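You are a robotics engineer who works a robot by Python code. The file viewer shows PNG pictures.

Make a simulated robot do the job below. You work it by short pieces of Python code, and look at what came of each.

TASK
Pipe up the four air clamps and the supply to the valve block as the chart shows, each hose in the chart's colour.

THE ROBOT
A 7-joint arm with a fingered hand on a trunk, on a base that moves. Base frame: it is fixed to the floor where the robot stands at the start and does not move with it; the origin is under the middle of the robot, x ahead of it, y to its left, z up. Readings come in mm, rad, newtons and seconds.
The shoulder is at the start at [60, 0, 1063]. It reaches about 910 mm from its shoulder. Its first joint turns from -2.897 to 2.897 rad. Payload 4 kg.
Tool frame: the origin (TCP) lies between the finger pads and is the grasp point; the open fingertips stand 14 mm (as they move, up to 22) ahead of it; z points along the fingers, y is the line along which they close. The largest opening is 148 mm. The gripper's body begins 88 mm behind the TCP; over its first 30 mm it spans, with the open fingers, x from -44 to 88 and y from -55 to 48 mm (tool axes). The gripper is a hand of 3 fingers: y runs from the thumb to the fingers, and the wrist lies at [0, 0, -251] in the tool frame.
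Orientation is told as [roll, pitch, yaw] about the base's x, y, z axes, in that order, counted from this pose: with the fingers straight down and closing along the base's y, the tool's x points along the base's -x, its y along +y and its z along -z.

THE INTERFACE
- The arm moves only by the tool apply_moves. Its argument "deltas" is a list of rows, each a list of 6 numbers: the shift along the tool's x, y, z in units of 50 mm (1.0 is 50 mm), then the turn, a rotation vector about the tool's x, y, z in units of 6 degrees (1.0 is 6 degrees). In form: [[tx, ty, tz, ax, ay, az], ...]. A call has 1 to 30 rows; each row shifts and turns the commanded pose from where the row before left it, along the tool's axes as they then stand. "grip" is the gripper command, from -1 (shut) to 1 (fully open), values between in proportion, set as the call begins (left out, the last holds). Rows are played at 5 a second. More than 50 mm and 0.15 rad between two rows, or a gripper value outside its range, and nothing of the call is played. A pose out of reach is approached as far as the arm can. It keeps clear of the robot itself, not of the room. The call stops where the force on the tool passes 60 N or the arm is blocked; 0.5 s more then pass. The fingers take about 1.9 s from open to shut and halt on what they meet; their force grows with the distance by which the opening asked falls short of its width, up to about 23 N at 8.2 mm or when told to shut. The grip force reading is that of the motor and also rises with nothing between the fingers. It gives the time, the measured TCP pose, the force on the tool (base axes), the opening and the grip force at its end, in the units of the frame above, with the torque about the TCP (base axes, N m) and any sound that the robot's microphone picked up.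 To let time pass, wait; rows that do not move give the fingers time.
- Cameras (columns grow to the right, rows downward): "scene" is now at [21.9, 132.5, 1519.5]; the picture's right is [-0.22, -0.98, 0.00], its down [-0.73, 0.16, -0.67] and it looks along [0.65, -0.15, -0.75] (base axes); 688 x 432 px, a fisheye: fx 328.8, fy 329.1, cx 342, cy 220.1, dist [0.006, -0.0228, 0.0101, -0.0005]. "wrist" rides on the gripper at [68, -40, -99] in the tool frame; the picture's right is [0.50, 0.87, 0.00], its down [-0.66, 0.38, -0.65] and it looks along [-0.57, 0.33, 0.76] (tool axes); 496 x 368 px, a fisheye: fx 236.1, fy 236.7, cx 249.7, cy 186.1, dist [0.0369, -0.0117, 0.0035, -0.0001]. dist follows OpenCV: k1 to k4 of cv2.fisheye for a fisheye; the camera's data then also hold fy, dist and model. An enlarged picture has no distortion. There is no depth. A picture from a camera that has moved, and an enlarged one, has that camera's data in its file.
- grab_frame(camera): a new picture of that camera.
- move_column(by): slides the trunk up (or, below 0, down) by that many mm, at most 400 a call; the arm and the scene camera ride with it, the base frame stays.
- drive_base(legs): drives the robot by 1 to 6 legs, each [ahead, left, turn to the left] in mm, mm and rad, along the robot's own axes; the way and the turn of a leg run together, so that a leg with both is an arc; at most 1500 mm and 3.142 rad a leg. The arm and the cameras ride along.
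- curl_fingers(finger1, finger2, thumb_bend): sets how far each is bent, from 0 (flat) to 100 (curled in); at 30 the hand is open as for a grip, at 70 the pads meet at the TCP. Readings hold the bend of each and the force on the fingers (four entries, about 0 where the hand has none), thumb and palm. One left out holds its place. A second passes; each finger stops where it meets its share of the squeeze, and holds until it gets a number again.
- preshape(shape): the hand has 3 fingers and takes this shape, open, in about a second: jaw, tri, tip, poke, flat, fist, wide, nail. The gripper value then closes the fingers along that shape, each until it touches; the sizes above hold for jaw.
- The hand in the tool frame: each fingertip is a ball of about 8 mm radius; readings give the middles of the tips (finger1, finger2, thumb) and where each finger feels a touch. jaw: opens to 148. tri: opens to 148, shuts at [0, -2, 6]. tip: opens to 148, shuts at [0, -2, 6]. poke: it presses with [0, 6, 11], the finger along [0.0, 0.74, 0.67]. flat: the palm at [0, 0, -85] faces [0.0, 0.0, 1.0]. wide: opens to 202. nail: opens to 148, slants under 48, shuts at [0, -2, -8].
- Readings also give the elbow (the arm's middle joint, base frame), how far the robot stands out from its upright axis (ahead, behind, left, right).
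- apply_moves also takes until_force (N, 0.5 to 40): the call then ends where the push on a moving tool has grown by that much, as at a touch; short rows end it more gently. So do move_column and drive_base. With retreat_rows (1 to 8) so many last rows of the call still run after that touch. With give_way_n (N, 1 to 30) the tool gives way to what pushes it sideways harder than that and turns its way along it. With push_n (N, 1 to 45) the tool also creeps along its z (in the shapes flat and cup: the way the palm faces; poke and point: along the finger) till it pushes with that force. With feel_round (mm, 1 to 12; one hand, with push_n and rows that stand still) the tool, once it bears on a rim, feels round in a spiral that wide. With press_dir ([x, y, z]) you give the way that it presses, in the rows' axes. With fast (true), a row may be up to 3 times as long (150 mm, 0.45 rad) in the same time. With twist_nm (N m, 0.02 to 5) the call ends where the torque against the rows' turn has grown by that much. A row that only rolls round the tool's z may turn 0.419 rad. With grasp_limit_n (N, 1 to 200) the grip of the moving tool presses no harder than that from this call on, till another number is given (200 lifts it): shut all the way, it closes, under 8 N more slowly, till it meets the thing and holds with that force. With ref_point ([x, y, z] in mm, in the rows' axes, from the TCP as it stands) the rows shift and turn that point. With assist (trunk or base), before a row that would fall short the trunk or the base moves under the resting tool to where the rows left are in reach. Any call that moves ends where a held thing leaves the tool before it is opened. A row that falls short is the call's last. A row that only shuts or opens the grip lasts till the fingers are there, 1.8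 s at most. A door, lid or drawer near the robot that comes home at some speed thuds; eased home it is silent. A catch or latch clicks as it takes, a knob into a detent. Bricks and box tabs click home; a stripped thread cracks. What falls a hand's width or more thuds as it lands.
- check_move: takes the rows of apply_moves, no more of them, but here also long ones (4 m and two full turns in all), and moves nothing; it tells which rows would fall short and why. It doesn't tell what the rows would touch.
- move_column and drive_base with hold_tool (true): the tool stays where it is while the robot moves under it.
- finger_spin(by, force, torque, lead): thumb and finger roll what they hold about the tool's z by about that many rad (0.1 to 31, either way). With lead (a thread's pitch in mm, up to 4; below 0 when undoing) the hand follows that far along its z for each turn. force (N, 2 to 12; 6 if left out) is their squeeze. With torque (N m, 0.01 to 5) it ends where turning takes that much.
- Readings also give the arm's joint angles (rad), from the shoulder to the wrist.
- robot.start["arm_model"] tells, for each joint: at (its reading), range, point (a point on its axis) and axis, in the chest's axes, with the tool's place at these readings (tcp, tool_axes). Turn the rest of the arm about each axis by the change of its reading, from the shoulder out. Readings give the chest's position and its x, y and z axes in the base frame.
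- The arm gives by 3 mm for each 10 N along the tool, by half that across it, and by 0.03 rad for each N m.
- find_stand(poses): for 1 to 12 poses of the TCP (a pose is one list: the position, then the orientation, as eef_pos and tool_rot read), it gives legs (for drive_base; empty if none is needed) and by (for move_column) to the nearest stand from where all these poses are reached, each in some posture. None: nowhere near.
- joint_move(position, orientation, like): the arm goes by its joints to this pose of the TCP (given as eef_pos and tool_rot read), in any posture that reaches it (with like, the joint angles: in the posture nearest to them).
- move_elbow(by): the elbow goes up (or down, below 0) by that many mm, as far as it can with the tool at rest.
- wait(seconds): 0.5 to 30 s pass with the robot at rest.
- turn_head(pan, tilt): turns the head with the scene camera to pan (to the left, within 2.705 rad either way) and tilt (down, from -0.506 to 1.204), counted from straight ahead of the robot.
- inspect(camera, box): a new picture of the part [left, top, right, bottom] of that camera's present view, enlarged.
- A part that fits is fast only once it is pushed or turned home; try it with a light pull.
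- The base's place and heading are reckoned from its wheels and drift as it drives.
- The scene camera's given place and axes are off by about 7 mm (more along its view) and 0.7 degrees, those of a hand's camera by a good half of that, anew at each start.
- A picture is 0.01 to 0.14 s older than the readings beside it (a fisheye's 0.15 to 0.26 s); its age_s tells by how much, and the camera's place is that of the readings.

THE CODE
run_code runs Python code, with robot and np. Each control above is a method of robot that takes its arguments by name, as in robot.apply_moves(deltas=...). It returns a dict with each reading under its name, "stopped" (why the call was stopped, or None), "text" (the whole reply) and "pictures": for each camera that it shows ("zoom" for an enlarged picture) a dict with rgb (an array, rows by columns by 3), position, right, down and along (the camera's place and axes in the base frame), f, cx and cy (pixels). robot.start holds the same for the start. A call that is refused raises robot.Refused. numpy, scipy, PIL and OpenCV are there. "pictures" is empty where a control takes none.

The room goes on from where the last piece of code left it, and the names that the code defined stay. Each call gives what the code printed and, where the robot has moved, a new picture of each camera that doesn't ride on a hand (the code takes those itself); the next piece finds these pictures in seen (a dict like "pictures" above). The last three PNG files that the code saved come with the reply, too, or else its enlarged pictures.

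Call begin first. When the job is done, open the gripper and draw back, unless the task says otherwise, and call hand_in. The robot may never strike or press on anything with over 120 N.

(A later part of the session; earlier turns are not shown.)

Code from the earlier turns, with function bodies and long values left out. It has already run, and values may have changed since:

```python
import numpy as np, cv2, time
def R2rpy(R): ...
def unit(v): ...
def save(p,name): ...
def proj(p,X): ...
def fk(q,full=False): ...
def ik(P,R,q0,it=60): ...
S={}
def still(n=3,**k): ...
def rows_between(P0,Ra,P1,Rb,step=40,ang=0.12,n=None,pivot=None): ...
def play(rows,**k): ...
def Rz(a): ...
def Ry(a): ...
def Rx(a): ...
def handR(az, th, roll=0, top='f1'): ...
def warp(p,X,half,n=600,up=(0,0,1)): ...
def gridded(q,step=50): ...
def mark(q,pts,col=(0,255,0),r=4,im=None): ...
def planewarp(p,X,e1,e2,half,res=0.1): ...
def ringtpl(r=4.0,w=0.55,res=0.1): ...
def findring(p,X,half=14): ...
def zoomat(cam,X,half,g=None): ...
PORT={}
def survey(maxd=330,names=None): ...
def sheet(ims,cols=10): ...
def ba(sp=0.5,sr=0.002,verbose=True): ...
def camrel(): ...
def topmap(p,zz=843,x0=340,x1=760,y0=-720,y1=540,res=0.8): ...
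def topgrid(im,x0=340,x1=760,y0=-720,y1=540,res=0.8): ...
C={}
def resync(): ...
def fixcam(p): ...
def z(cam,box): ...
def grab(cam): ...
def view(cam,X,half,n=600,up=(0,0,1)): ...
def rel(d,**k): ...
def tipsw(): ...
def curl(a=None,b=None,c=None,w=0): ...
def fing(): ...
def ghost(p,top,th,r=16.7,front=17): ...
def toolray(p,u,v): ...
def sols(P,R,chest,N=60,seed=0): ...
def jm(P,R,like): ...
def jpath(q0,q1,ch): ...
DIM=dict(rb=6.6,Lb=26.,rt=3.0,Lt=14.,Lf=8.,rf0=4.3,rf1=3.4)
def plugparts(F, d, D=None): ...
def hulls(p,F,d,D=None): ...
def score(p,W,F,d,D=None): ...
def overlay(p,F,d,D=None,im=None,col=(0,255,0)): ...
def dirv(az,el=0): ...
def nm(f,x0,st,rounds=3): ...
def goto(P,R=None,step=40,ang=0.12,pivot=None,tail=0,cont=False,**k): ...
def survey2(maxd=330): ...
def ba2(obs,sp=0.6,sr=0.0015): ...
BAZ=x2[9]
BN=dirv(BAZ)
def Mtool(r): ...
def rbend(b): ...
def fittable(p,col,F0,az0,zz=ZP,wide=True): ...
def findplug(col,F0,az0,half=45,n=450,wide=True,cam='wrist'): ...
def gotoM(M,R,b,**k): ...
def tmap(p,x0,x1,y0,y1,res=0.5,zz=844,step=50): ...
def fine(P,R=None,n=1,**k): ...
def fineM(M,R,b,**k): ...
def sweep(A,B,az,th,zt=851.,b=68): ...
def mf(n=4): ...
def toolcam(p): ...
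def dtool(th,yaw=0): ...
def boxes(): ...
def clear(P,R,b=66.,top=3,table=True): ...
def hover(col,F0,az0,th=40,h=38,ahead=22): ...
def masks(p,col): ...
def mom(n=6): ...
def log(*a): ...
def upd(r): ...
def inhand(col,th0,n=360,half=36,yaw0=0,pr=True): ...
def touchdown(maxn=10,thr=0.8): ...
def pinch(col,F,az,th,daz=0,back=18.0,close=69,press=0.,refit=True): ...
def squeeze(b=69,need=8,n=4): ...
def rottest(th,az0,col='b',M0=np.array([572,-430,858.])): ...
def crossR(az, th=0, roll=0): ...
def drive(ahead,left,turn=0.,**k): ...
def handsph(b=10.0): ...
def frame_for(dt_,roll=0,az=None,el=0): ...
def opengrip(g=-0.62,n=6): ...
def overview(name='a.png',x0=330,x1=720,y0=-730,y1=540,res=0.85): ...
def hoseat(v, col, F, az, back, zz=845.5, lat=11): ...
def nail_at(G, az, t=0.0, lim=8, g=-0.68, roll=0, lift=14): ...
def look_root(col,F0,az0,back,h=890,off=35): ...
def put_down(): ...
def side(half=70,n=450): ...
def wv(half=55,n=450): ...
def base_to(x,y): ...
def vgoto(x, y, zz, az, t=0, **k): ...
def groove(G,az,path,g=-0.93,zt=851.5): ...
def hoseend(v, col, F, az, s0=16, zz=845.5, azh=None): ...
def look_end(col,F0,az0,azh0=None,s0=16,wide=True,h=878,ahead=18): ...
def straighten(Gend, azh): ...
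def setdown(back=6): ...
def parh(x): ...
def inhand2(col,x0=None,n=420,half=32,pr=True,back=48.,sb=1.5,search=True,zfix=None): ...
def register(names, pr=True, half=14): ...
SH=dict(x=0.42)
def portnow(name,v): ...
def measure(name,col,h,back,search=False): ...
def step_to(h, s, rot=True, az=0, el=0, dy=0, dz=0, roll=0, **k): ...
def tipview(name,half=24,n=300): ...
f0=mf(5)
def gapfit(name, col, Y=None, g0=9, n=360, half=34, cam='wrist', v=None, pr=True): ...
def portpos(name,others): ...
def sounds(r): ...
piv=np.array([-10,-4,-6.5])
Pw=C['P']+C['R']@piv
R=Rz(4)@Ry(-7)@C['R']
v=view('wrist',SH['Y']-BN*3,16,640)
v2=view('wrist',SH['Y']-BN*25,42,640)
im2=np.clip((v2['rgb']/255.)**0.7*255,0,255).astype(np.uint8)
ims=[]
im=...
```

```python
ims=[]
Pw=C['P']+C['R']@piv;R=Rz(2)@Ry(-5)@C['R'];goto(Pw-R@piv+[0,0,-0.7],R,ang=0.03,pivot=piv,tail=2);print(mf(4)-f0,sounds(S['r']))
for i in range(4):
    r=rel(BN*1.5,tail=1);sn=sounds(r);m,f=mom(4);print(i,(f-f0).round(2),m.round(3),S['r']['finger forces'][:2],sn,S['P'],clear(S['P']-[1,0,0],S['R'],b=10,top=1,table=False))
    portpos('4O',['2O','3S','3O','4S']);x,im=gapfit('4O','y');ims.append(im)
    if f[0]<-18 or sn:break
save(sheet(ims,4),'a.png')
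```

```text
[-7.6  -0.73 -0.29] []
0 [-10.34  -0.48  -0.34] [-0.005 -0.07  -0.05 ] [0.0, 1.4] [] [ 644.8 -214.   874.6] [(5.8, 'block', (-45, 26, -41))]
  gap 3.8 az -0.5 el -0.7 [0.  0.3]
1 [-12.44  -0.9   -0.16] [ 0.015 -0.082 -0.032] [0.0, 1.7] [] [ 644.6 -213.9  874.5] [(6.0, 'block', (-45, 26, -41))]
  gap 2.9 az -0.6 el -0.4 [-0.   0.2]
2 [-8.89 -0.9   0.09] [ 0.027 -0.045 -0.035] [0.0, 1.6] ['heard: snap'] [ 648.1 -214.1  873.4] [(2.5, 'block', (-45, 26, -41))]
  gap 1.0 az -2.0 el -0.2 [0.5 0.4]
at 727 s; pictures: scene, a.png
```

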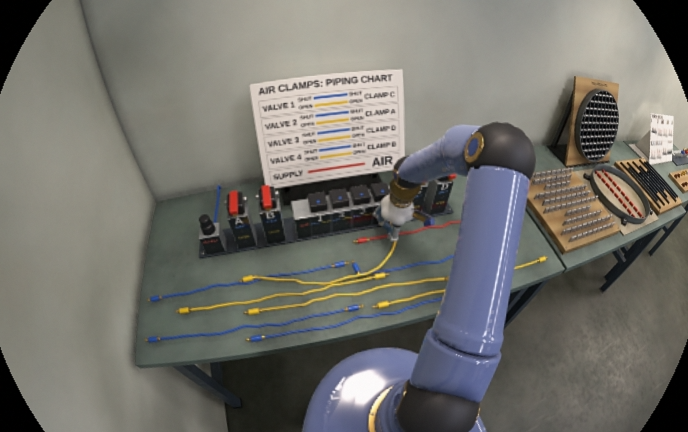

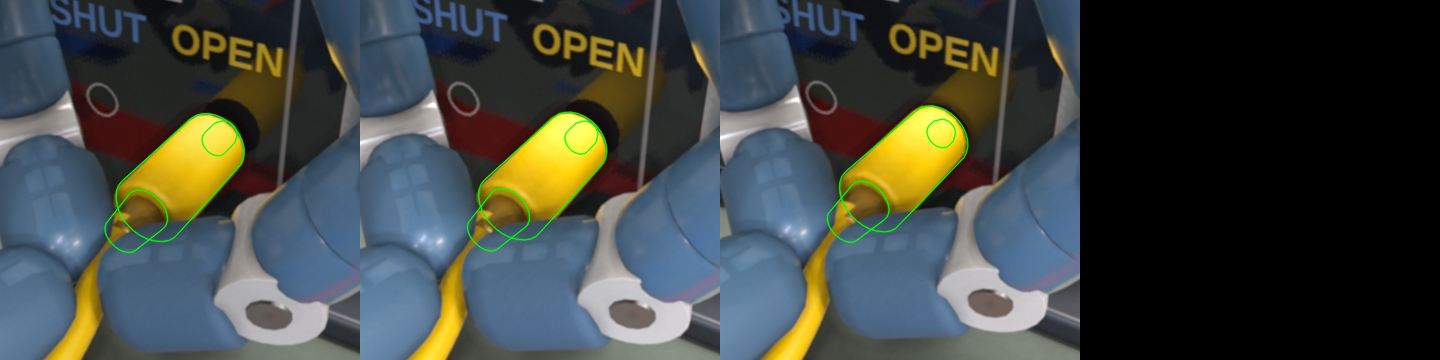

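```python
for i in range(6):
    r=rel(-BN*1.5,tail=1);f=mf(4)-f0;print(i,f.round(2),sounds(r))
    if f[0]>2.0:break
portpos('4O',['2O','3S','3O','4S']);x,im=gapfit('4O','y')
rel(BN*1.2);still(6,grip=-0.8);print(sounds(S['r']),S['r']['force'])
rel([-6,0,14],step=4,cont=True);still(3,grip=-0.66);rel([-25,0,40],step=10,cont=True,tail=2)
portpos('4O',['2O','3S','3O','4S']);x,im2=gapfit('4O','y')
save(np.hstack([im,im2]),'a.png')
vgoto(430,-500,1050,-40);overview('b.png')
```

```text
0 [-5.7  -1.31 -0.36] []
1 [-2.87 -0.87 -0.82] []
2 [0.44 0.16 0.26] []
3 [ 2.18 -0.73  0.27] []
  gap 0.0 az -1.9 el 3.2 [-0.1  0.3]
[] [-0.4, 0.7, 0.5]
  gap 10.8 az -7.3 el 16.9 [0.1 0. ]
at 742 s; pictures: scene, a.png, b.png
```

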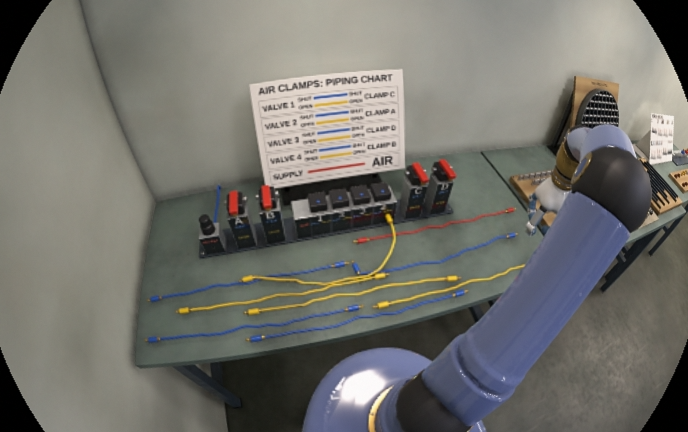

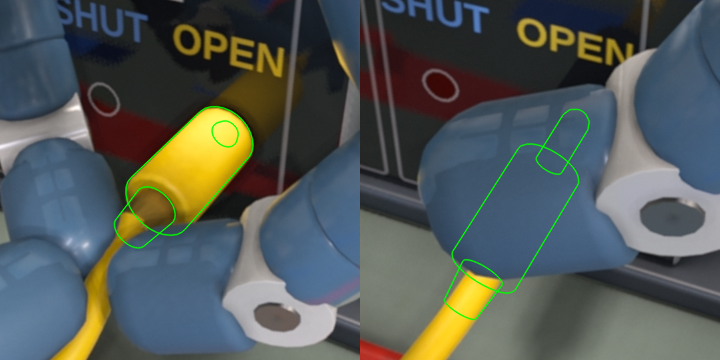

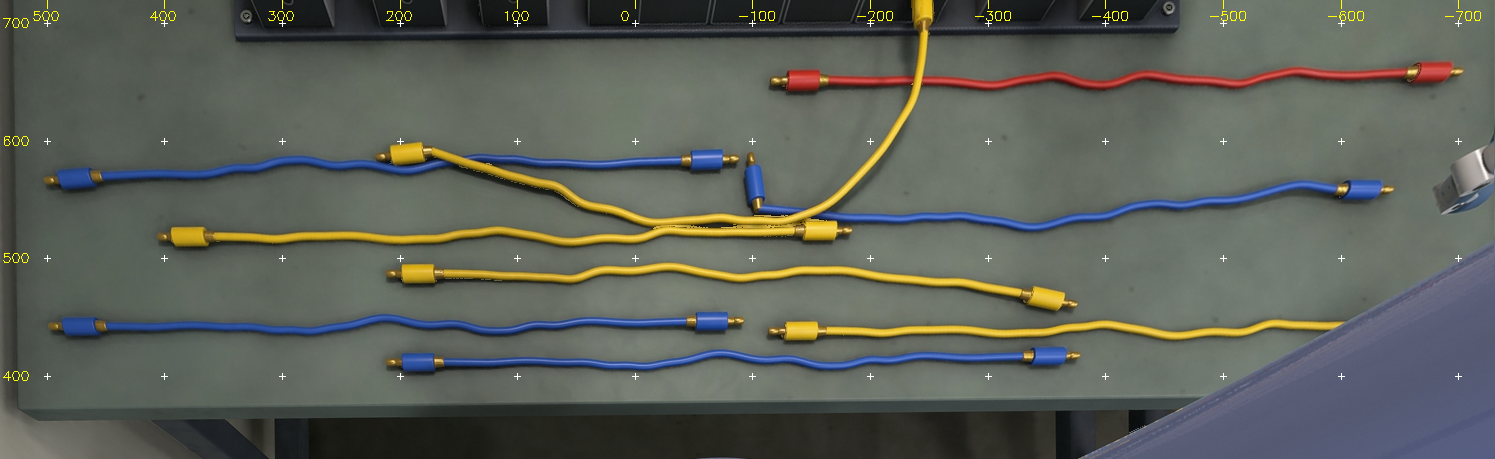

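```python
vgoto(480,-330,930,-90)
def sil(v,b=20):
    im=v['rgb'].copy();s=handsph(b);W=S['P']+s[:,:3]@S['R'].T
    m=np.zeros(im.shape[:2],np.uint8)
    for X,r in zip(W,s[:,3]):
        u=proj(v,X+OFF);cv2.circle(m,(int(u[0]),int(u[1])),int(r*v['f']/np.linalg.norm(X-v['position'])),255,-1)
    cs,_=cv2.findContours(m,cv2.RETR_LIST,cv2.CHAIN_APPROX_NONE);cv2.drawContours(im,cs,-1,(0,255,0),1);return im
OFF=np.array([5,-10,0.])
a=view('scene',S['P']+[0,0,110],150,520);ia=sil(a)
vgoto(480,-330,930,-20);b=view('scene',S['P']+[0,0,110],150,520);ib=sil(b)
save(np.hstack([ia,ib]),'b.png')
vgoto(500,50,950,30);base_to(70,60)
vgoto(575,215,905,70)
save(tmap(grab('wrist'),500,700,40,300,res=0.4),'a.png')
```

```text
base [71.1, 59.5, -0.004]  [488.0, 341.0, 323.0, 322.0]
at 753 s; pictures: scene, b.png, a.png
```

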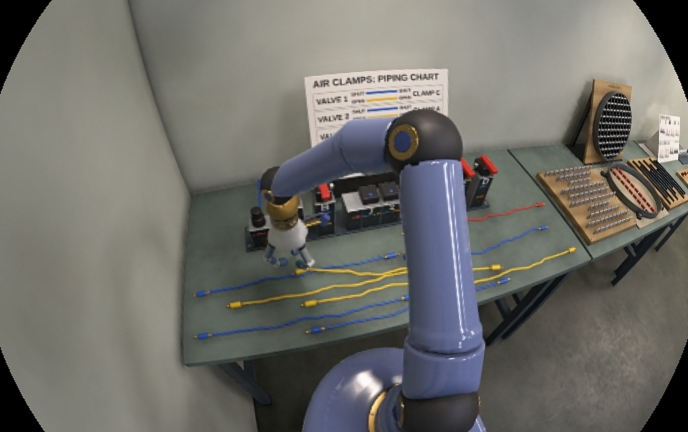

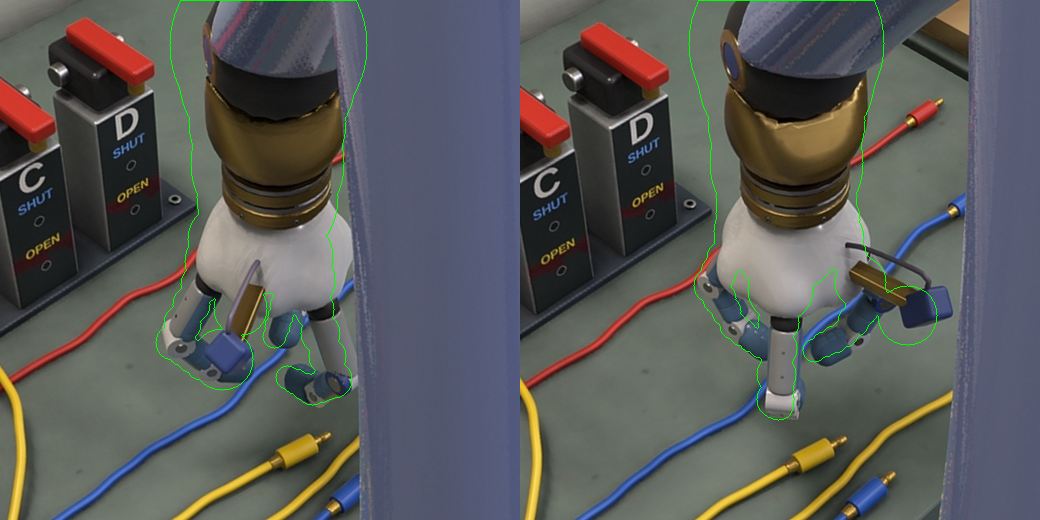

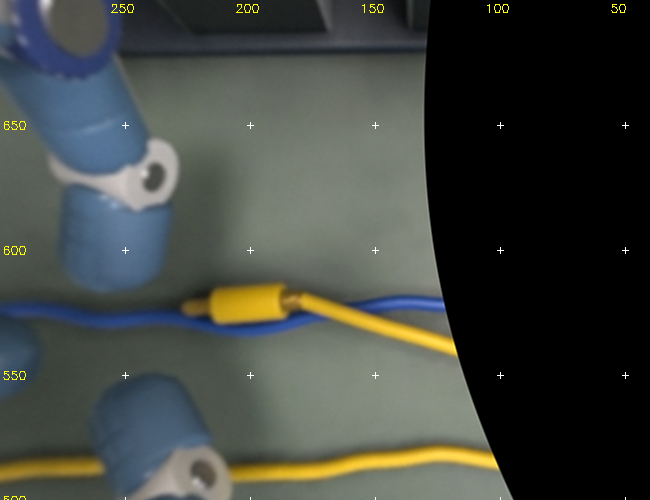

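```python
def handsph(b=10.):
    s=[]
    def chain(pts,rs,n=3):
        for (a,ra),(c,rc) in zip(zip(pts,rs),zip(pts[1:],rs[1:])):
            for t in np.linspace(0,1,n+1): s.append(np.r_[np.array(a)*(1-t)+np.array(c)*t,ra*(1-t)+rc*t])
    Z=np.array([0,0,1.])
    for e in ([0.866,0.5,0],[-0.866,0.5,0],[0,-1,0]):
        e=np.array(e,float)
        chain([e*b-8*Z,e*(b+21.5)-14*Z,e*(52.5+(b-10)*0.6)-41*Z,e*39-88*Z],[8,9.5,11.5,10.5])
        s.append(np.r_[e*30-103*Z,18]);s.append(np.r_[e*22-118*Z,19])
    s.append([76,-44,-106,18]);s.append([48,-28,-112,15])
    for zz,rr in((-112,31),(-130,31),(-148,31),(-165,31),(-190,37),(-215,38),(-240,40),(-255,44)): s.append([0,0,zz,rr])
    return np.array(s)
def nail_at(G,az,t=0.,lim=8,g=-0.66,roll=0,lift=14,ztip=None,yoff=-4.5):
    R=crossR(az,t,roll);piv=np.array([0,yoff,-8.]);P=np.array([G[0],G[1],847.5])-R@piv
    cl=clear(P-[SH['x'],0,0],R,b=21,table=False,top=1)
    if cl[0][0]<12: print('  clear',cl)
    assert cl[0][0]>2
    still(3,grip=g)
    goto(P+[0,0,25],R,step=20,tail=2,cont=True);ex=18*np.sin(np.radians(abs(t)))
    fine(P+[0,0,9+ex],R)
    if ztip is None:
        rel([0,0,-13-ex],step=1.2,until_force=3);zt=tipsw()[:,2];f=mf(3)
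        for i in range(3):
            if f[2]>1.0:break
            rel([0,0,-0.6],cont=True);f=mf(3)
        r=upd(robot.apply_moves(deltas=[[0]*6]*9,grip=-1,grasp_limit_n=lim,push_n=3));resync()
    else:
        fine(P+[0,0,ztip-847.5],R,step=1.5,until_force=3);zt=tipsw()[:,2];f=mf(3)
        r=still(9,grip=-1,grasp_limit_n=lim)
    print('  nail z',zt.round(1),'->',tipsw()[:,2].round(1),'f',f.round(1),'w',r['gripper_width'],'gf',r['grasp_force'],r['finger forces'][:5])
    if lift:
        rel([0,0,lift],step=4,tail=3,cont=True);print('  lifted w',S['r']['gripper_width'],'gf',S['r']['grasp_force'],S['r']['finger forces'][:5])
still(3,grip=-0.6)
F,az,G,azh,im=look_end('y',[577,217],94,75,s0=10)
save(im,'a.png')
```

```text
F [577.5 214.2 847. ] az 93.9 q 0.94 G [575.6 171.2 845.5] azh 70.3
at 755 s; pictures: scene, a.png
```

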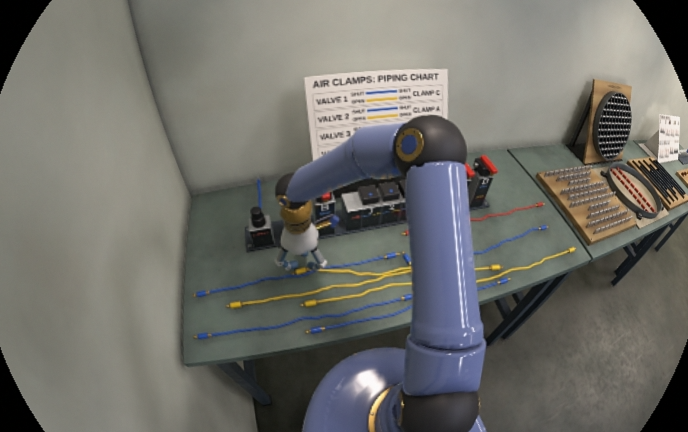

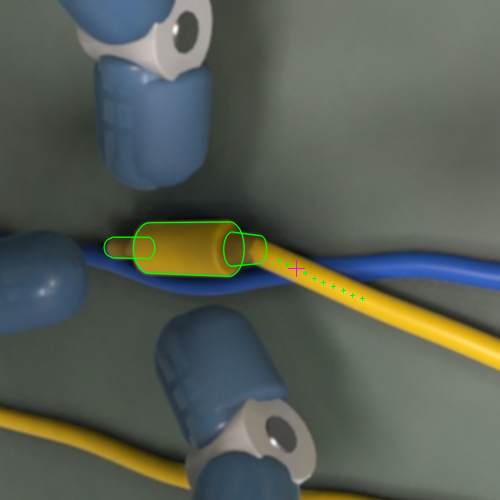

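```python
nail_at(G+[1.0,-1.5,0],79,g=-0.62,yoff=-7,ztip=850.3,lift=0);a=wv()
rel([0,0,20],step=4,tail=3);fing()
h=inhand2('y',back=45,sb=1);save(np.hstack([a,wv(),cv2.resize(h['im'],(450,450))]),'a.png')
```

```text
nail z [850.  849.5 849.9] -> [851.2 849.9 849.5] f [-0.  -0.3  0.1] w 5.3 gf 8.1 [0.0, 0.0, 0.1, 0.0, 0.0]
bend [75.0, 75.0, 60.0] ff [0.1, 0.0, 0.0, 0.0, 0.0, 0.0] tips [[5.4, 4.1, -9.4], [-5.1, 4.5, -9.2], [0.7, -13.2, -9.0]] w 5.3 gf 8.3 F [-0.1, -0.1, -0.9]
  inhand F [-46.2  -3.9  -5.7] el -3.3 yaw 2.5 q 0.90 tip [-60.7  -3.3  -4.8] gf 8.3 0.0
at 764 s; pictures: scene, a.png
```

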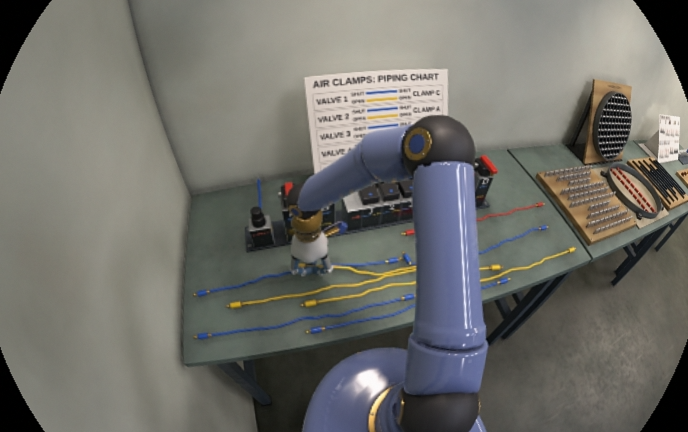

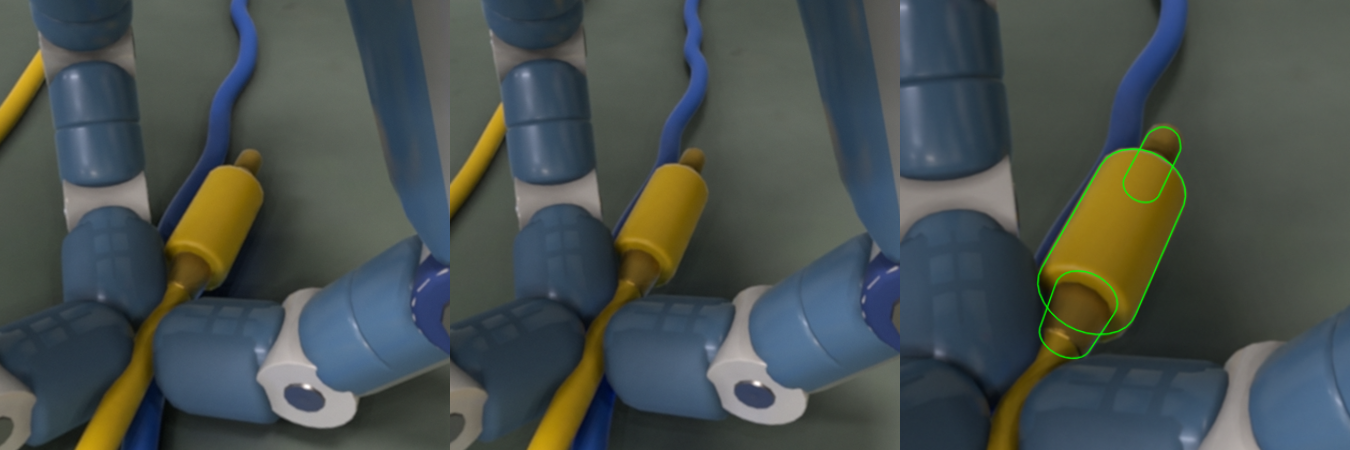

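```python
def mirror(X,Y): X=np.asarray(X,float);return X-2*((X-Y)@BN)[...,None]*BN
def reflfit(h,Y,rng=6.):
    # slide the fitted plug along the view ray until the mirror image of its front face fits
    v=h['v'];Fw=v['P']+v['R']@h['F'];d=v['R']@h['d'];o=v['position'];u=unit(Fw-o)
    g=cv2.GaussianBlur(v['rgb'],(0,0),1.0).astype(np.float32).sum(2)
    real=np.zeros(g.shape,np.uint8)
    for hh in hulls(v,Fw,d): cv2.fillConvexPoly(real,hh.astype(np.int32),1)
    real=cv2.dilate(real,np.ones((7,7),np.uint8))
    e1=unit(np.cross(d,[0,0,1.]));e2=np.cross(d,e1);a=np.linspace(0,2*np.pi,60,endpoint=False);c=np.cos(a)[:,None]*e1+np.sin(a)[:,None]*e2
    ts=np.arange(-rng,rng+.01,0.25);sc=[]
    for t in ts:
        Ft=Fw+u*t;vals=[]
        for r in (DIM['rb']-0.7,DIM['rb']+0.7):
            m=proj(v,mirror(Ft+c*r,Y)).astype(np.float32)
            vals.append((cv2.remap(g,m[None,:,0],m[None,:,1],cv2.INTER_LINEAR)[0],cv2.remap(real,m[None,:,0],m[None,:,1],cv2.INTER_NEAREST)[0]))
        k=(vals[0][1]==0)&(vals[1][1]==0);df=np.clip(vals[1][0]-vals[0][0],-50,50)
        sc.append(df[k].sum()/60)
    sc=np.array(sc);i=sc.argmax();return ts[i],sc[i],u
def measure(name,col,h,back,search=False,refl=False,sb=.3):
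    h=inhand2(col,x0=h['x'],back=back,sb=sb,search=search,pr=False,half=40,n=460)
    Y,s=portnow(name,h['v']);v=h['v']
    if s>0.6: SH['yz']=(Y-PORT[name])*[0,1,1];SH['Y']=Y
    else: Y=SH['Y']
    h['back']=back;msg=''
    if refl:
        t,sc,u=reflfit(h,Y);msg='refl %.2f (%.0f)'%(t,sc)
        if sc>8:
            ut=v['R'].T@u;h['F']=h['F']+ut*t;h['tip']=h['tip']+ut*t;h['x'][:3]=h['F'];h['back']=back+t*(ut@h['d'])
    T=v['P']+v['R']@h['tip'];dw=v['R']@h['d'];e=Rz(BAZ).T@(T-Y);Fw=v['P']+v['R']@h['F']
    print('  tip-port',e.round(1),'axis az %.1f el %.1f'%(np.degrees(np.arctan2(dw[1],dw[0]))-BAZ,np.degrees(np.arcsin(dw[2]))),'hand el %.1f yaw %.1f back %.1f'%(*h['x'][3:],h['back']),'q %.2f ring %.2f'%(h['q'],s),msg)
    im=np.clip((v['rgb']/255.)**0.75*255,0,255).astype(np.uint8);im=overlay(v,Fw,dw,im=im)
    if e[0]>-16: im=overlay(v,mirror(Fw,Y),dw-2*(dw@BN)*BN,im=im,col=(0,160,255))
    h['e']=e;h['dw']=dw;h['im']=mark(v,[Y],im=im,col=(255,0,255));return h
def near(name):
    return sorted(PORT,key=lambda n:np.linalg.norm(PORT[n]-PORT[name]))[:6]
def carry(h,way,step=14):
    for T,a in way:
        R=frame_for(h['d'],az=a);P=np.array(T,float)-R@h['tip'];cl=clear(P,R,b=10,top=1)
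        if cl[0][0]<8: print('  carry clear',T,cl)
        assert cl[0][0]>3
        r=goto(P,R,step=step,ang=0.08,tail=1)
        if r.get('stopped'): return False
    still(2);return True
back=45.5
rel([0,0,20],step=8)
carry(h,[([615,175,890],45),([645,118,886],8),([652,110,880],1)])
h=inhand2('y',x0=h['x'],back=back,sb=.5)
X=register(['BO','BS','AO','AS','AIR']);save(h['im'],'a.png')
```

```text
inhand F [-44.9  -3.8  -7.3] el 0.8 yaw 1.3 q 0.92 tip [-59.4  -3.5  -7.5] gf 7.9 0.0
  board shift 3D [-0.73  1.56 -0.59] 3 [0.09 0.12 0.18]
at 770 s; pictures: scene, a.png
```

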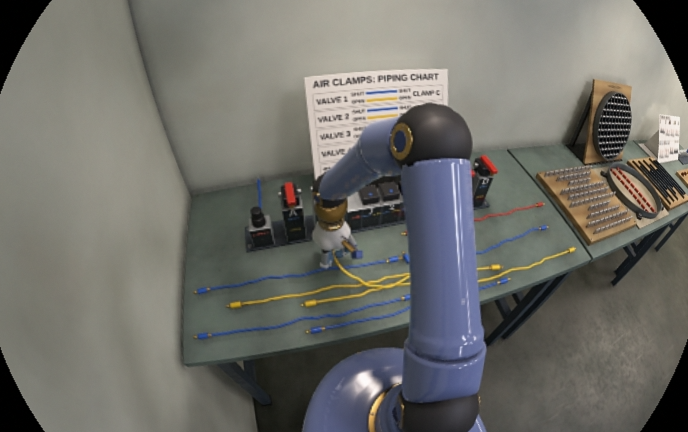

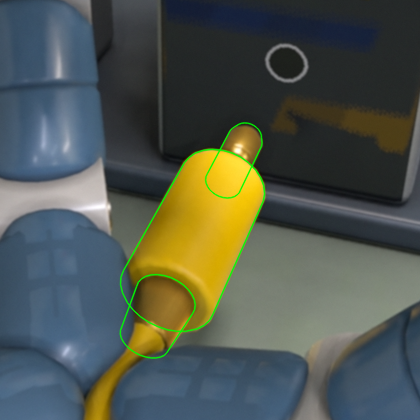

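```python
SH.update(x=X[0],yz=X*[0,1,1],Y=PORT['BO']+X)
h=measure('BO','y',h,back);ims=[]
for s in (14,7,4):
    step_to(h,s,rot=s>5,el=6,az=3);h=measure('BO','y',h,h['back'],refl=s<10);ims.append(h['im'])
save(np.hstack(ims[1:]),'a.png');print(clear(S['P']-[SH['x'],0,0],S['R'],b=10,table=False))
```

```text
tip-port [-32.8  -1.5   4.7] axis az -0.7 el 4.5 hand el 1.4 yaw 1.2 back 45.5 q 0.92 ring 0.97 
  tip-port [-14.9   0.1  -0.3] axis az 3.6 el 4.9 hand el 0.4 yaw 1.5 back 45.5 q 0.94 ring 0.97 
  tip-port [-6.6 -0.5 -1. ] axis az 3.4 el 5.1 hand el -0.2 yaw 1.8 back 47.0 q 0.94 ring 0.94 refl 2.00 (23)
  tip-port [-3.7 -0.1  3.2] axis az 3.5 el 5.7 hand el 0.3 yaw 2.0 back 45.3 q 0.96 ring 0.57 refl -2.25 (41)
[(11.1, 'clB', (-45, 26, -41)), (17.2, 'padB', (-19, 11, -118)), (17.3, 'hanB', (0, 0, -148))]
at 774 s; pictures: scene, a.png
```

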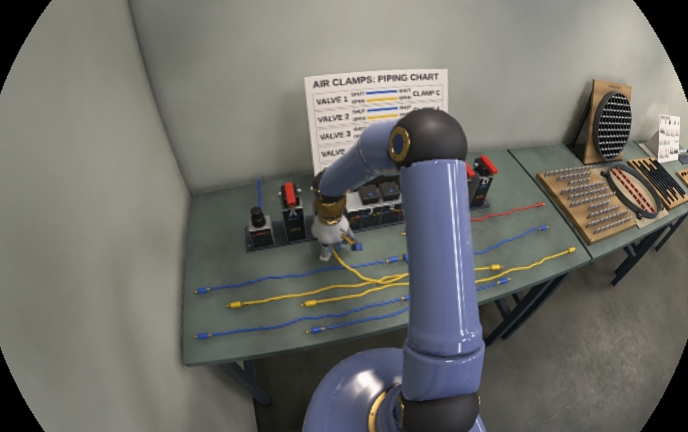

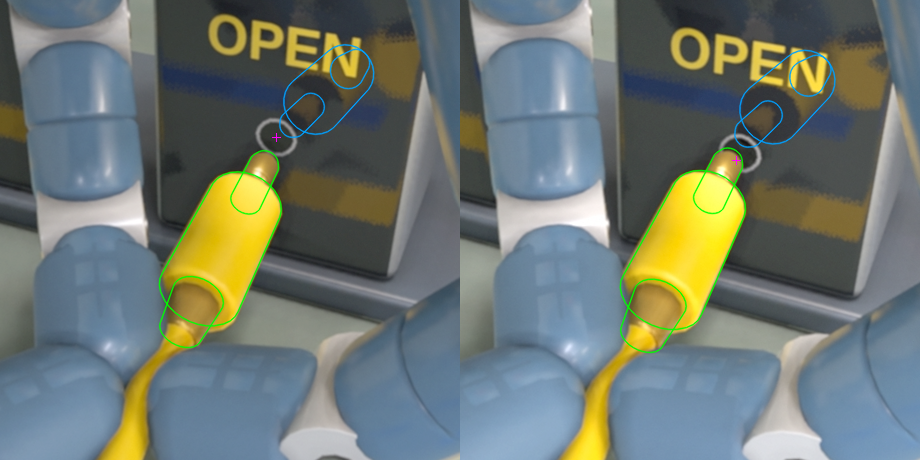

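```python
def portnow(name,v,h=None):
    X=PORT[name]+[SH['x'],0,0]+SH.get('yz',np.zeros(3));half=11
    im=planewarp(v,X,[0,-1,0],[0,0,-1],half);g=im.min(2).astype(np.float32)
    m=np.zeros(v['rgb'].shape[:2],np.uint8)
    if h is not None:
        for hh in hulls(v,v['P']+v['R']@h['F'],v['R']@h['d']): cv2.fillConvexPoly(m,hh.astype(np.int32),255)
        m=cv2.dilate(m,np.ones((7,7),np.uint8))
    mm=planewarp(dict(v,rgb=m),X,[0,-1,0],[0,0,-1],half)>100
    g[mm]=np.median(g[~mm]) if (~mm).any() else 0
    t=ringtpl(3.9);r=cv2.matchTemplate(g,t,cv2.TM_CCOEFF_NORMED);_,s,_,l=cv2.minMaxLoc(r);n=g.shape[0]
    u,w=l[0]+t.shape[0]//2,l[1]+t.shape[0]//2
    return X+np.array([0,-(u-n/2)*0.1,-(w-n/2)*0.1]),s
def measure(name,col,h,back,search=False,refl=False,sb=.3):
    h=inhand2(col,x0=h['x'],back=back,sb=sb,search=search,pr=False,half=40,n=520)
    v=h['v'];Y,s=portnow(name,v,h)
    if s>0.45: SH['yz']=(Y-PORT[name])*[0,1,1];SH['Y']=Y
    else: Y=SH['Y']
    h['back']=back;msg='';h['rs']=s
    if refl:
        t,sc,u=reflfit(h,Y,4.);msg='refl %.2f (%.0f)'%(t,sc)
        if sc>26:
            ut=v['R'].T@u;h['F']=h['F']+ut*t;h['tip']=h['tip']+ut*t;h['x'][:3]=h['F'];h['back']=back+t*(ut@h['d'])
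    T=v['P']+v['R']@h['tip'];dw=v['R']@h['d'];e=Rz(BAZ).T@(T-Y);Fw=v['P']+v['R']@h['F']
    print('  tip-port',e.round(1),'axis az %.1f el %.1f'%(np.degrees(np.arctan2(dw[1],dw[0]))-BAZ,np.degrees(np.arcsin(dw[2]))),'hand el %.1f yaw %.1f back %.1f'%(*h['x'][3:],h['back']),'q %.2f ring %.2f'%(h['q'],s),msg)
    im=np.clip((v['rgb']/255.)**0.75*255,0,255).astype(np.uint8);im=overlay(v,Fw,dw,im=im)
    if e[0]>-16: im=overlay(v,mirror(Fw,Y),dw-2*(dw@BN)*BN,im=im,col=(0,160,255))
    h['e']=e;h['dw']=dw;h['im']=mark(v,[Y],im=im,col=(255,0,255))[30:430,160:480];return h
h=measure('BO','y',h,h['back'],refl=True);ims=[h['im']]
step_to(h,3,rot=False);h=measure('BO','y',h,h['back'],refl=True);ims.append(h['im'])
save(np.hstack(ims),'a.png')
```

```text
tip-port [-3.9  0.6  1.4] axis az 3.5 el 5.3 hand el 0.0 yaw 1.9 back 45.3 q 0.95 ring 0.74 refl 0.00 (39)
  tip-port [-2.8 -0.7  0.5] axis az 3.5 el 4.9 hand el -0.4 yaw 1.9 back 45.3 q 0.95 ring 0.72 refl 0.00 (39)
at 775 s; pictures: scene, a.png
```

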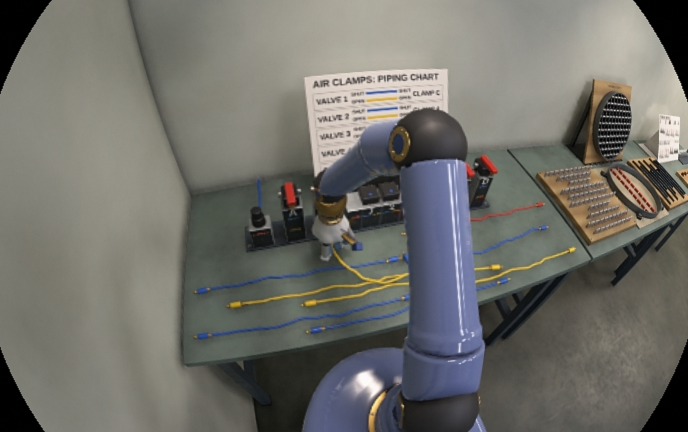

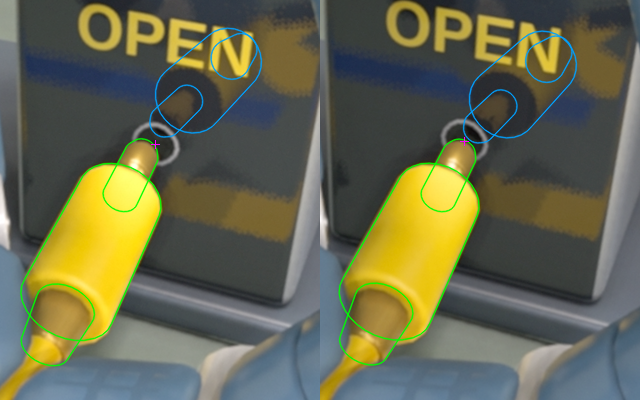

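```python
Rb=Rz(BAZ)
def pushin(name,col,h,fmax=19,dz=0.,dy=0.,margin=2.5,yawx=None):
    Q=h['F']-34*h['d'];dwb=Rb.T@h['dw'];eQ=h['e']-48.5*dwb
    Yc=C['P']+C['R']@Q-Rb@eQ;off0=-48.5*dwb[1:];R0_=C['R'].copy();Ym=PORT[name]
    def pose(s,k,tilt,yaw,Y0):
        R=Rb@Rz(yaw)@Ry(-tilt)@Rb.T@R0_;o=off0*(1-k)+np.array([dy,dz])*k
        return Y0+Rb@np.r_[s-48.5,o]-R@Q,R
    need=None
    for tilt in np.arange(0,26,1.):
        yaw=min(tilt*0.7,10) if yawx is None else min(tilt*0.7,yawx)
        P,R=pose(15.5,1,tilt,yaw,Ym);cl=clear(P,R,b=10,table=False,top=1)
        if cl[0][0]>=margin: need=(tilt,yaw);break
    print('  extra lean',need,cl);assert need
    I=dict(Q=Q,Yc=Yc,pose=pose,need=need,f0=mf(5),name=name,col=col,s=0,log=[]);SH['I']=I
    s=h['e'][0]
    for s in (0.5,2.5,4,5.5,7,8.5,10,11.5,13,14.5,16,17.5,19,20,21,22,23):
        k=np.clip((s-2.5)/3,0,1);j=np.clip((s-2.5)/10.5,0,1)
        P,R=pose(s,k,need[0]*j,need[1]*j,Yc);r=goto(P,R,step=2,ang=0.03,pivot=Q,tail=4);f=Rb.T@(np.array(r['mean force'])-I['f0']);sn=sounds(r)
        I['s']=s;I['log'].append('%g:%.1f'%(s,-f[0]))
        if sn: print('  ',' '.join(I['log']),sn);return 'snap' in ' '.join(sn)
        lim=2.5 if s<1 else 7.5 if s<=8.5 else 11 if s<=13 else fmax
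        if -f[0]>lim or r.get('stopped'): break
    print('  NO SNAP',' '.join(I['log']),f.round(1),r['moment'],r['finger forces'],r.get('touch'));return False
def finish(name,col):
    I=SH['I'];log=[]
    for i in range(8):
        r=rel(-BN*(2.5 if i==0 else 1.3),tail=4);f=Rb.T@(np.array(r['mean force'])-I['f0']);log.append(round(f[0],1))
        if f[0]>1.8:break
    print('  pull',log);x,im=gapfit(name,col,n=300)
    rel(BN*1.3);still(6,grip=-0.8)
    rel([-6,0,14],step=4,cont=True);still(3,grip=-0.66);rel([-30,0,35],step=10,cont=True,tail=2)
    return im
ok=pushin('BO','y',h)
if ok: im=finish('BO','y')
else: x,im=gapfit('BO','y')
save(im,'a.png')
```

```text
extra lean (np.float64(8.0), np.float64(5.6)) [(2.5, 'clB', (-45, 26, -41))]
   0.5:0.2 2.5:0.1 4:-0.0 5.5:0.5 7:2.1 8.5:4.2 10:3.1 11.5:5.2 13:7.1 14.5:9.8 16:11.1 17.5:12.6 19:13.1 20:9.2 ['heard: snap']
  pull [np.float64(-6.0), np.float64(-2.4), np.float64(0.8), np.float64(2.8)]
  gap -0.9 az -2.4 el 6.9 [-0.4  0.2]
at 803 s; pictures: scene, a.png
```

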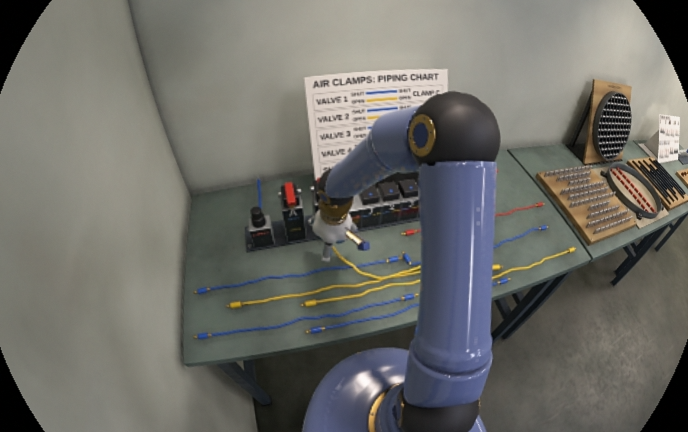

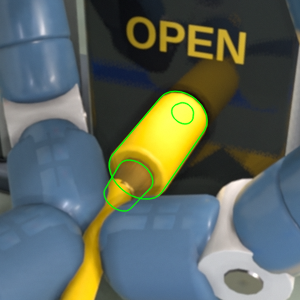

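```python
def park():
    vgoto(min(C['P'][0],560),C['P'][1],max(C['P'][2],960),np.degrees(R2rpy(C['R'])[2]))
    bx,by,_=S['r']['robot x, y, heading'];vgoto(380,by-450,1080,-40)
park();overview()
```

```text
at 807 s; pictures: scene, a.png
```

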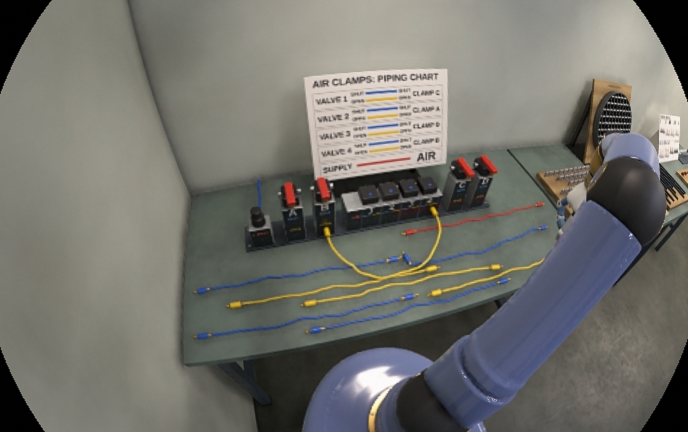

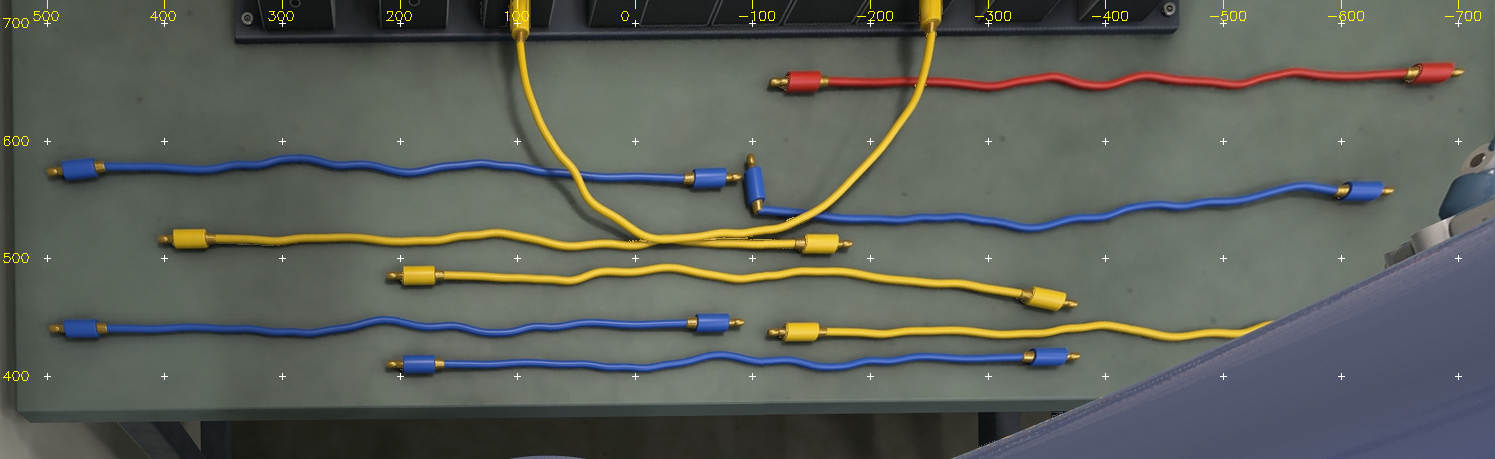

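```python
DONE={'4O':'y','BO':'y'}
def clear(P,R,b=10.,top=3,table=True,skip=None):
    s=handsph(b);W=np.array(P)+s[:,:3]@R.T;L=(W-PORT['AIR']*[1,1,0])@Rz(BAZ);out=[]
    def add(dist,n): i=dist.argmin();out.append((round(float(dist[i]),1),n,tuple(s[i,:3].round().astype(int).tolist())))
    for n,(x0,x1,y0,y1,z0,z1) in boxes().items():
        dd=np.maximum(np.maximum([x0,y0,z0]-L,L-[x1,y1,z1]),0);add(np.linalg.norm(dd,axis=1)-s[:,3],n)
    for n in DONE:
        if n==skip: continue
        D=(W-PORT[n])@Rz(BAZ);rad=np.hypot(D[:,1],D[:,2])
        d1=np.hypot(np.maximum(rad-7,0),np.maximum(-26-D[:,0],0));d2=np.hypot(np.maximum(rad-4,0),np.maximum(-34-D[:,0],0))
        add(np.minimum(d1,d2)-s[:,3],'plug'+n)
    if table: add(W[:,2]-s[:,3]-840,'table')
    add(535-W[:,1]-s[:,3],'wall')
    return sorted(out)[:top]
vgoto(500,-100,1000,-60);base_to(70,-70)
still(3,grip=-0.6)
F,az,G,azh,im=look_end('b',[565,-68],-90,-90,s0=10.5,h=885);save(im,'a.png')
```

```text
base [69.5, -70.6, 0.005]  [496.0, 341.0, 323.0, 321.0]
  F [562.3 -65.1 847. ] az -88.3 q 0.74 G [562.5 -20.6 845.5] azh -92.7
at 814 s; pictures: scene, a.png
```

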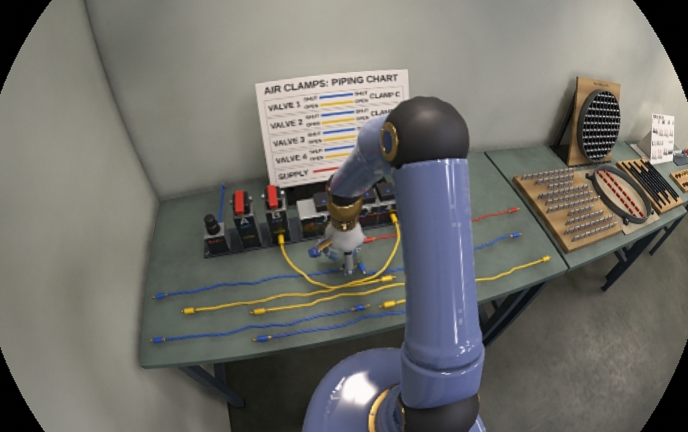

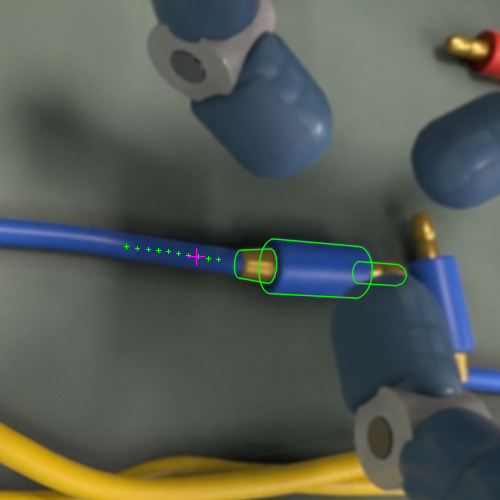

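```python
def pick(col,G,azh,back=45,**k):
    k.setdefault('g',-0.64)
    nail_at(G,azh,lift=20,**k)
    h=inhand2(col,back=back,sb=1);h['back']=back
    ok=S['r']['gripper_width']>2 and h['q']>0.75 and abs(h['x'][3])<14
    return h,ok
def carry(h,way,step=14):
    for w in way:
        T,a=w[:2];roll=w[2] if len(w)>2 else 0
        R=frame_for(h['d'],az=a,roll=roll);P=np.array(T,float)-R@h['tip'];cl=clear(P,R,b=10,top=1)
        if cl[0][0]<6: print('  carry clear',T,cl)
        assert cl[0][0]>2
        r=goto(P,R,step=step,ang=0.08,tail=1)
        if r.get('stopped'): return False
    still(2);return True
def approach(name,col,h,roll=0,el=6,az=2):
    h=dict(inhand2(col,x0=h['x'],back=h['back'],sb=.5),back=h['back'])
    assert h['q']>0.7
    X=register([n for n in near(name) if n not in DONE]);assert X is not None and np.abs(X).max()<8
    SH.update(x=X[0] if X[0]!=0 else SH['x'],yz=X*[0,1,1],Y=PORT[name]+X)
    h=measure(name,col,h,h['back'])
    for s in (13,6,3.5):
        step_to(h,s,rot=s>5,el=el,az=az,roll=roll);h=measure(name,col,h,h['back'],refl=s<5)
    for i in range(3):
        if np.hypot(*h['e'][1:])<0.8 and abs(h['e'][0]+3.5)<2:break
        e=h['e'].copy();h['e'][1:]*=0.8;step_to(h,3.5,rot=False);h=measure(name,col,h,h['back'],refl=True)
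    return h
h,ok=pick('b',G,azh);im=h['im']
if ok:
    rel([0,0,25],step=8)
    carry(h,[([605,-165,900],-55,-8),([640,-185,897],-18,-18),([658,-186,889],1,-18)])
    h=approach('4S','b',h,roll=-18);im=h['im']
save(im,'a.png')
```

```text
STOP: stopped in row 11: the force on the tool changed by as much 
  nail z [848.3 848.7 847.6] -> [849.3 848.6 847.9] f [0.5 0.1 4. ] w 5.6 gf 3.7 [0.0, 0.6, 0.1, 0.0, 0.8]
  lifted w 5.5 gf 3.2 [0.0, 0.2, 0.0, 0.0, 0.1]
  inhand F [-44.9  -6.3  -5.2] el -1.6 yaw -2.4 q 0.78 tip [-59.4  -6.9  -4.8] gf 3.2 0.2
  inhand F [-44.5  -9.8  -4. ] el -3.9 yaw -6.4 q 0.86 tip [-58.9 -11.4  -3. ] gf 7.7 0.0
  board shift 3D [ 0.17 -0.54 -0.04] 4 [0.05 0.07 0.23 0.27]
  tip-port [-31.2  -6.    5.4] axis az -4.9 el -1.3 hand el -4.2 yaw -6.2 back 45.0 q 0.83 ring 0.97 
  tip-port [-14.9   0.1   0.2] axis az 1.3 el 6.3 hand el -3.7 yaw -6.6 back 45.0 q 0.87 ring 0.97 
  tip-port [-4.3 -0.4  0.3] axis az 1.8 el 6.4 hand el -3.2 yaw -7.0 back 45.0 q 0.88 ring 0.78 
  tip-port [-3.9  0.9 -0.2] axis az 2.1 el 5.9 hand el -3.6 yaw -6.6 back 45.0 q 0.88 ring 0.78 refl 0.50 (25)
  tip-port [-4.   0.1 -0.2] axis az 2.1 el 6.2 hand el -3.3 yaw -6.7 back 45.0 q 0.88 ring 0.79 refl 0.00 (26)
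at 839 s; pictures: scene, a.png
```

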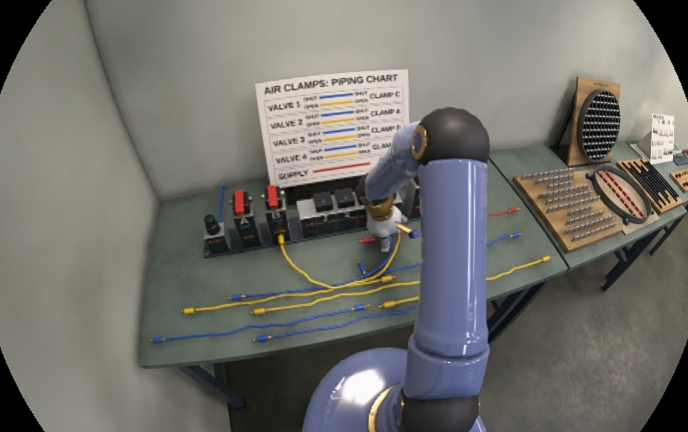

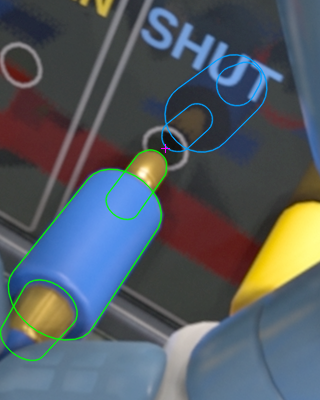

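```python
def finish(name,col):
    I=SH['I'];log=[]
    for i in range(8):
        r=rel(-BN*(2.5 if i==0 else 1.3),tail=4);f=Rb.T@(np.array(r['mean force'])-I['f0']);log.append(round(float(f[0]),1))
        if f[0]>1.8:break
    print('  pull',log);x,im=gapfit(name,col,n=300)
    rel(BN*1.3);still(6,grip=-0.8);up=-C['R'][:,2]
    rel(up*14-BN*4,step=4,cont=True);still(3,grip=-0.7);rel([-30,0,35],step=10,cont=True,tail=2)
    if x[0]<2.5 and log[-1]>1.5: DONE[name]=col
    print('  DONE',list(DONE));return im
def seat(name,col,h,**k):
    ok=pushin(name,col,h,**k)
    if ok: im=finish(name,col)
    else: x,im=gapfit(name,col)
    return ok,im
ok,im=seat('4S','b',h);save(im,'a.png')
if ok: park();overview('b.png')
```

```text
extra lean (np.float64(6.0), np.float64(4.199999999999999)) [(2.9, 'plug4O', (0, -32, -14))]
   0.5:0.6 2.5:0.9 4:0.5 5.5:2.7 7:4.0 8.5:4.2 10:3.5 11.5:5.6 13:5.3 14.5:8.1 16:10.0 17.5:11.2 19:9.1 ['heard: snap']
  pull [-4.9, -2.8, 0.7, 2.3]
  gap -0.3 az -0.3 el 4.0 [-0.5  0.1]
  DONE ['4O', 'BO', '4S']
at 871 s; pictures: scene, a.png, b.png
```

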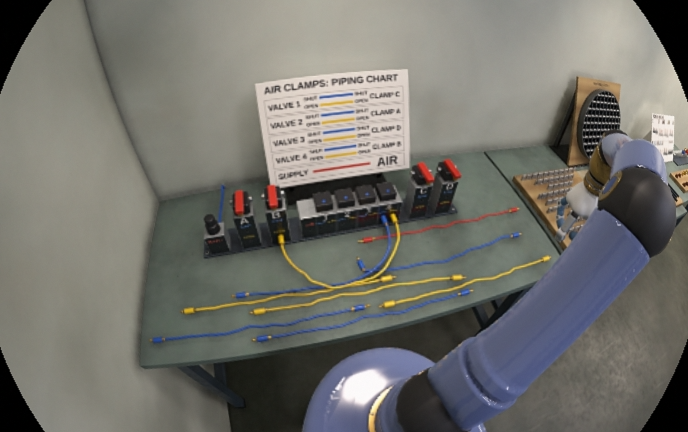

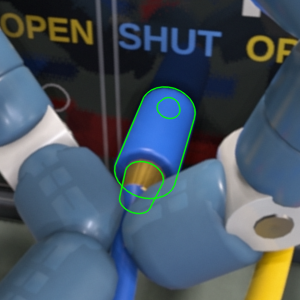

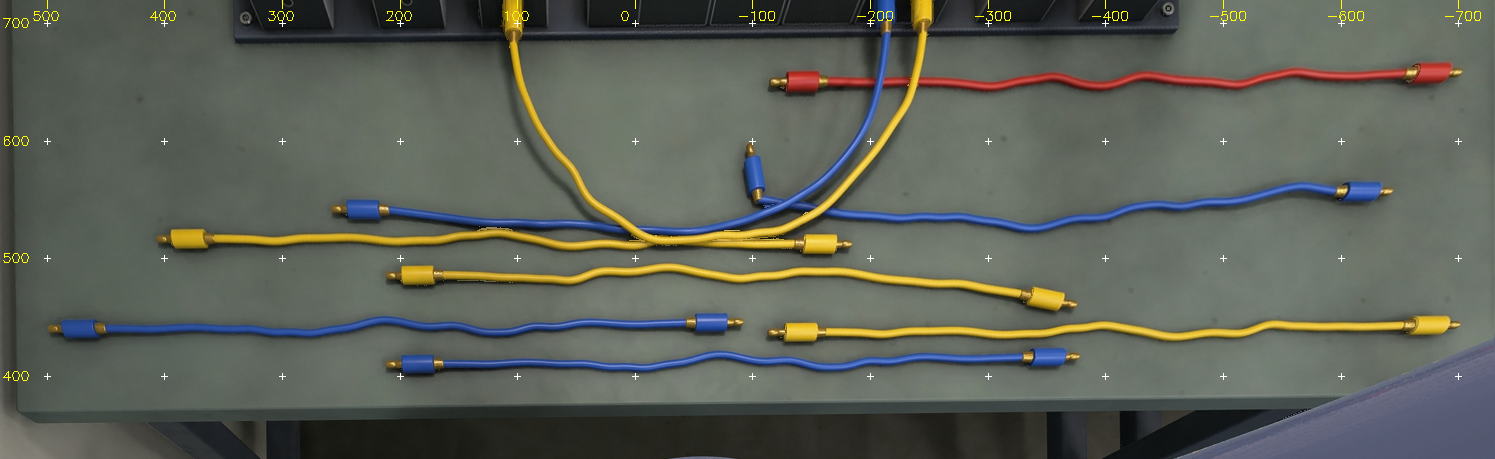

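```python
vgoto(480,0,1000,20);base_to(70,70)
still(3,grip=-0.6)
F,az,G,azh,im0=look_end('b',[535,252],88,86,s0=10.5,h=882)
h,ok=pick('b',G,azh);im=h['im']
if ok:
    rel([0,0,30],step=8)
    carry(h,[([590,200,915],55),([625,130,928],15),([645,110,928],1)])
    h=approach('BS','b',h,el=7);im=h['im']
save(np.hstack([cv2.resize(im0,(400,400)),cv2.resize(im,(im.shape[1]*400//im.shape[0],400))]),'a.png')
```

```text
base [69.2, 70.7, -0.004]  [467.0, 341.0, 325.0, 327.0]
  F [533.7 247.7 847. ] az 89.7 q 0.78 G [532.4 203.3 845.5] azh 85.3
STOP: stopped in row 9: the force on the tool changed by as much a
  nail z [851.8 850.6 851.6] -> [852.8 852.9 853.2] f [ 0.4 -0.5  1.3] w 0.2 gf 8.3 [0.0, 0.1, 0.0, 0.1, 0.0]
  lifted w 0.2 gf 8.1 [0.1, 0.0, 0.1, 0.0, 0.1]
  inhand F [-43.9  -6.2   0.8] el -12.2 yaw -2.5 q 0.68 tip [-58.   -6.8   3.9] gf 8.1 0.0
at 890 s; pictures: scene, a.png
```

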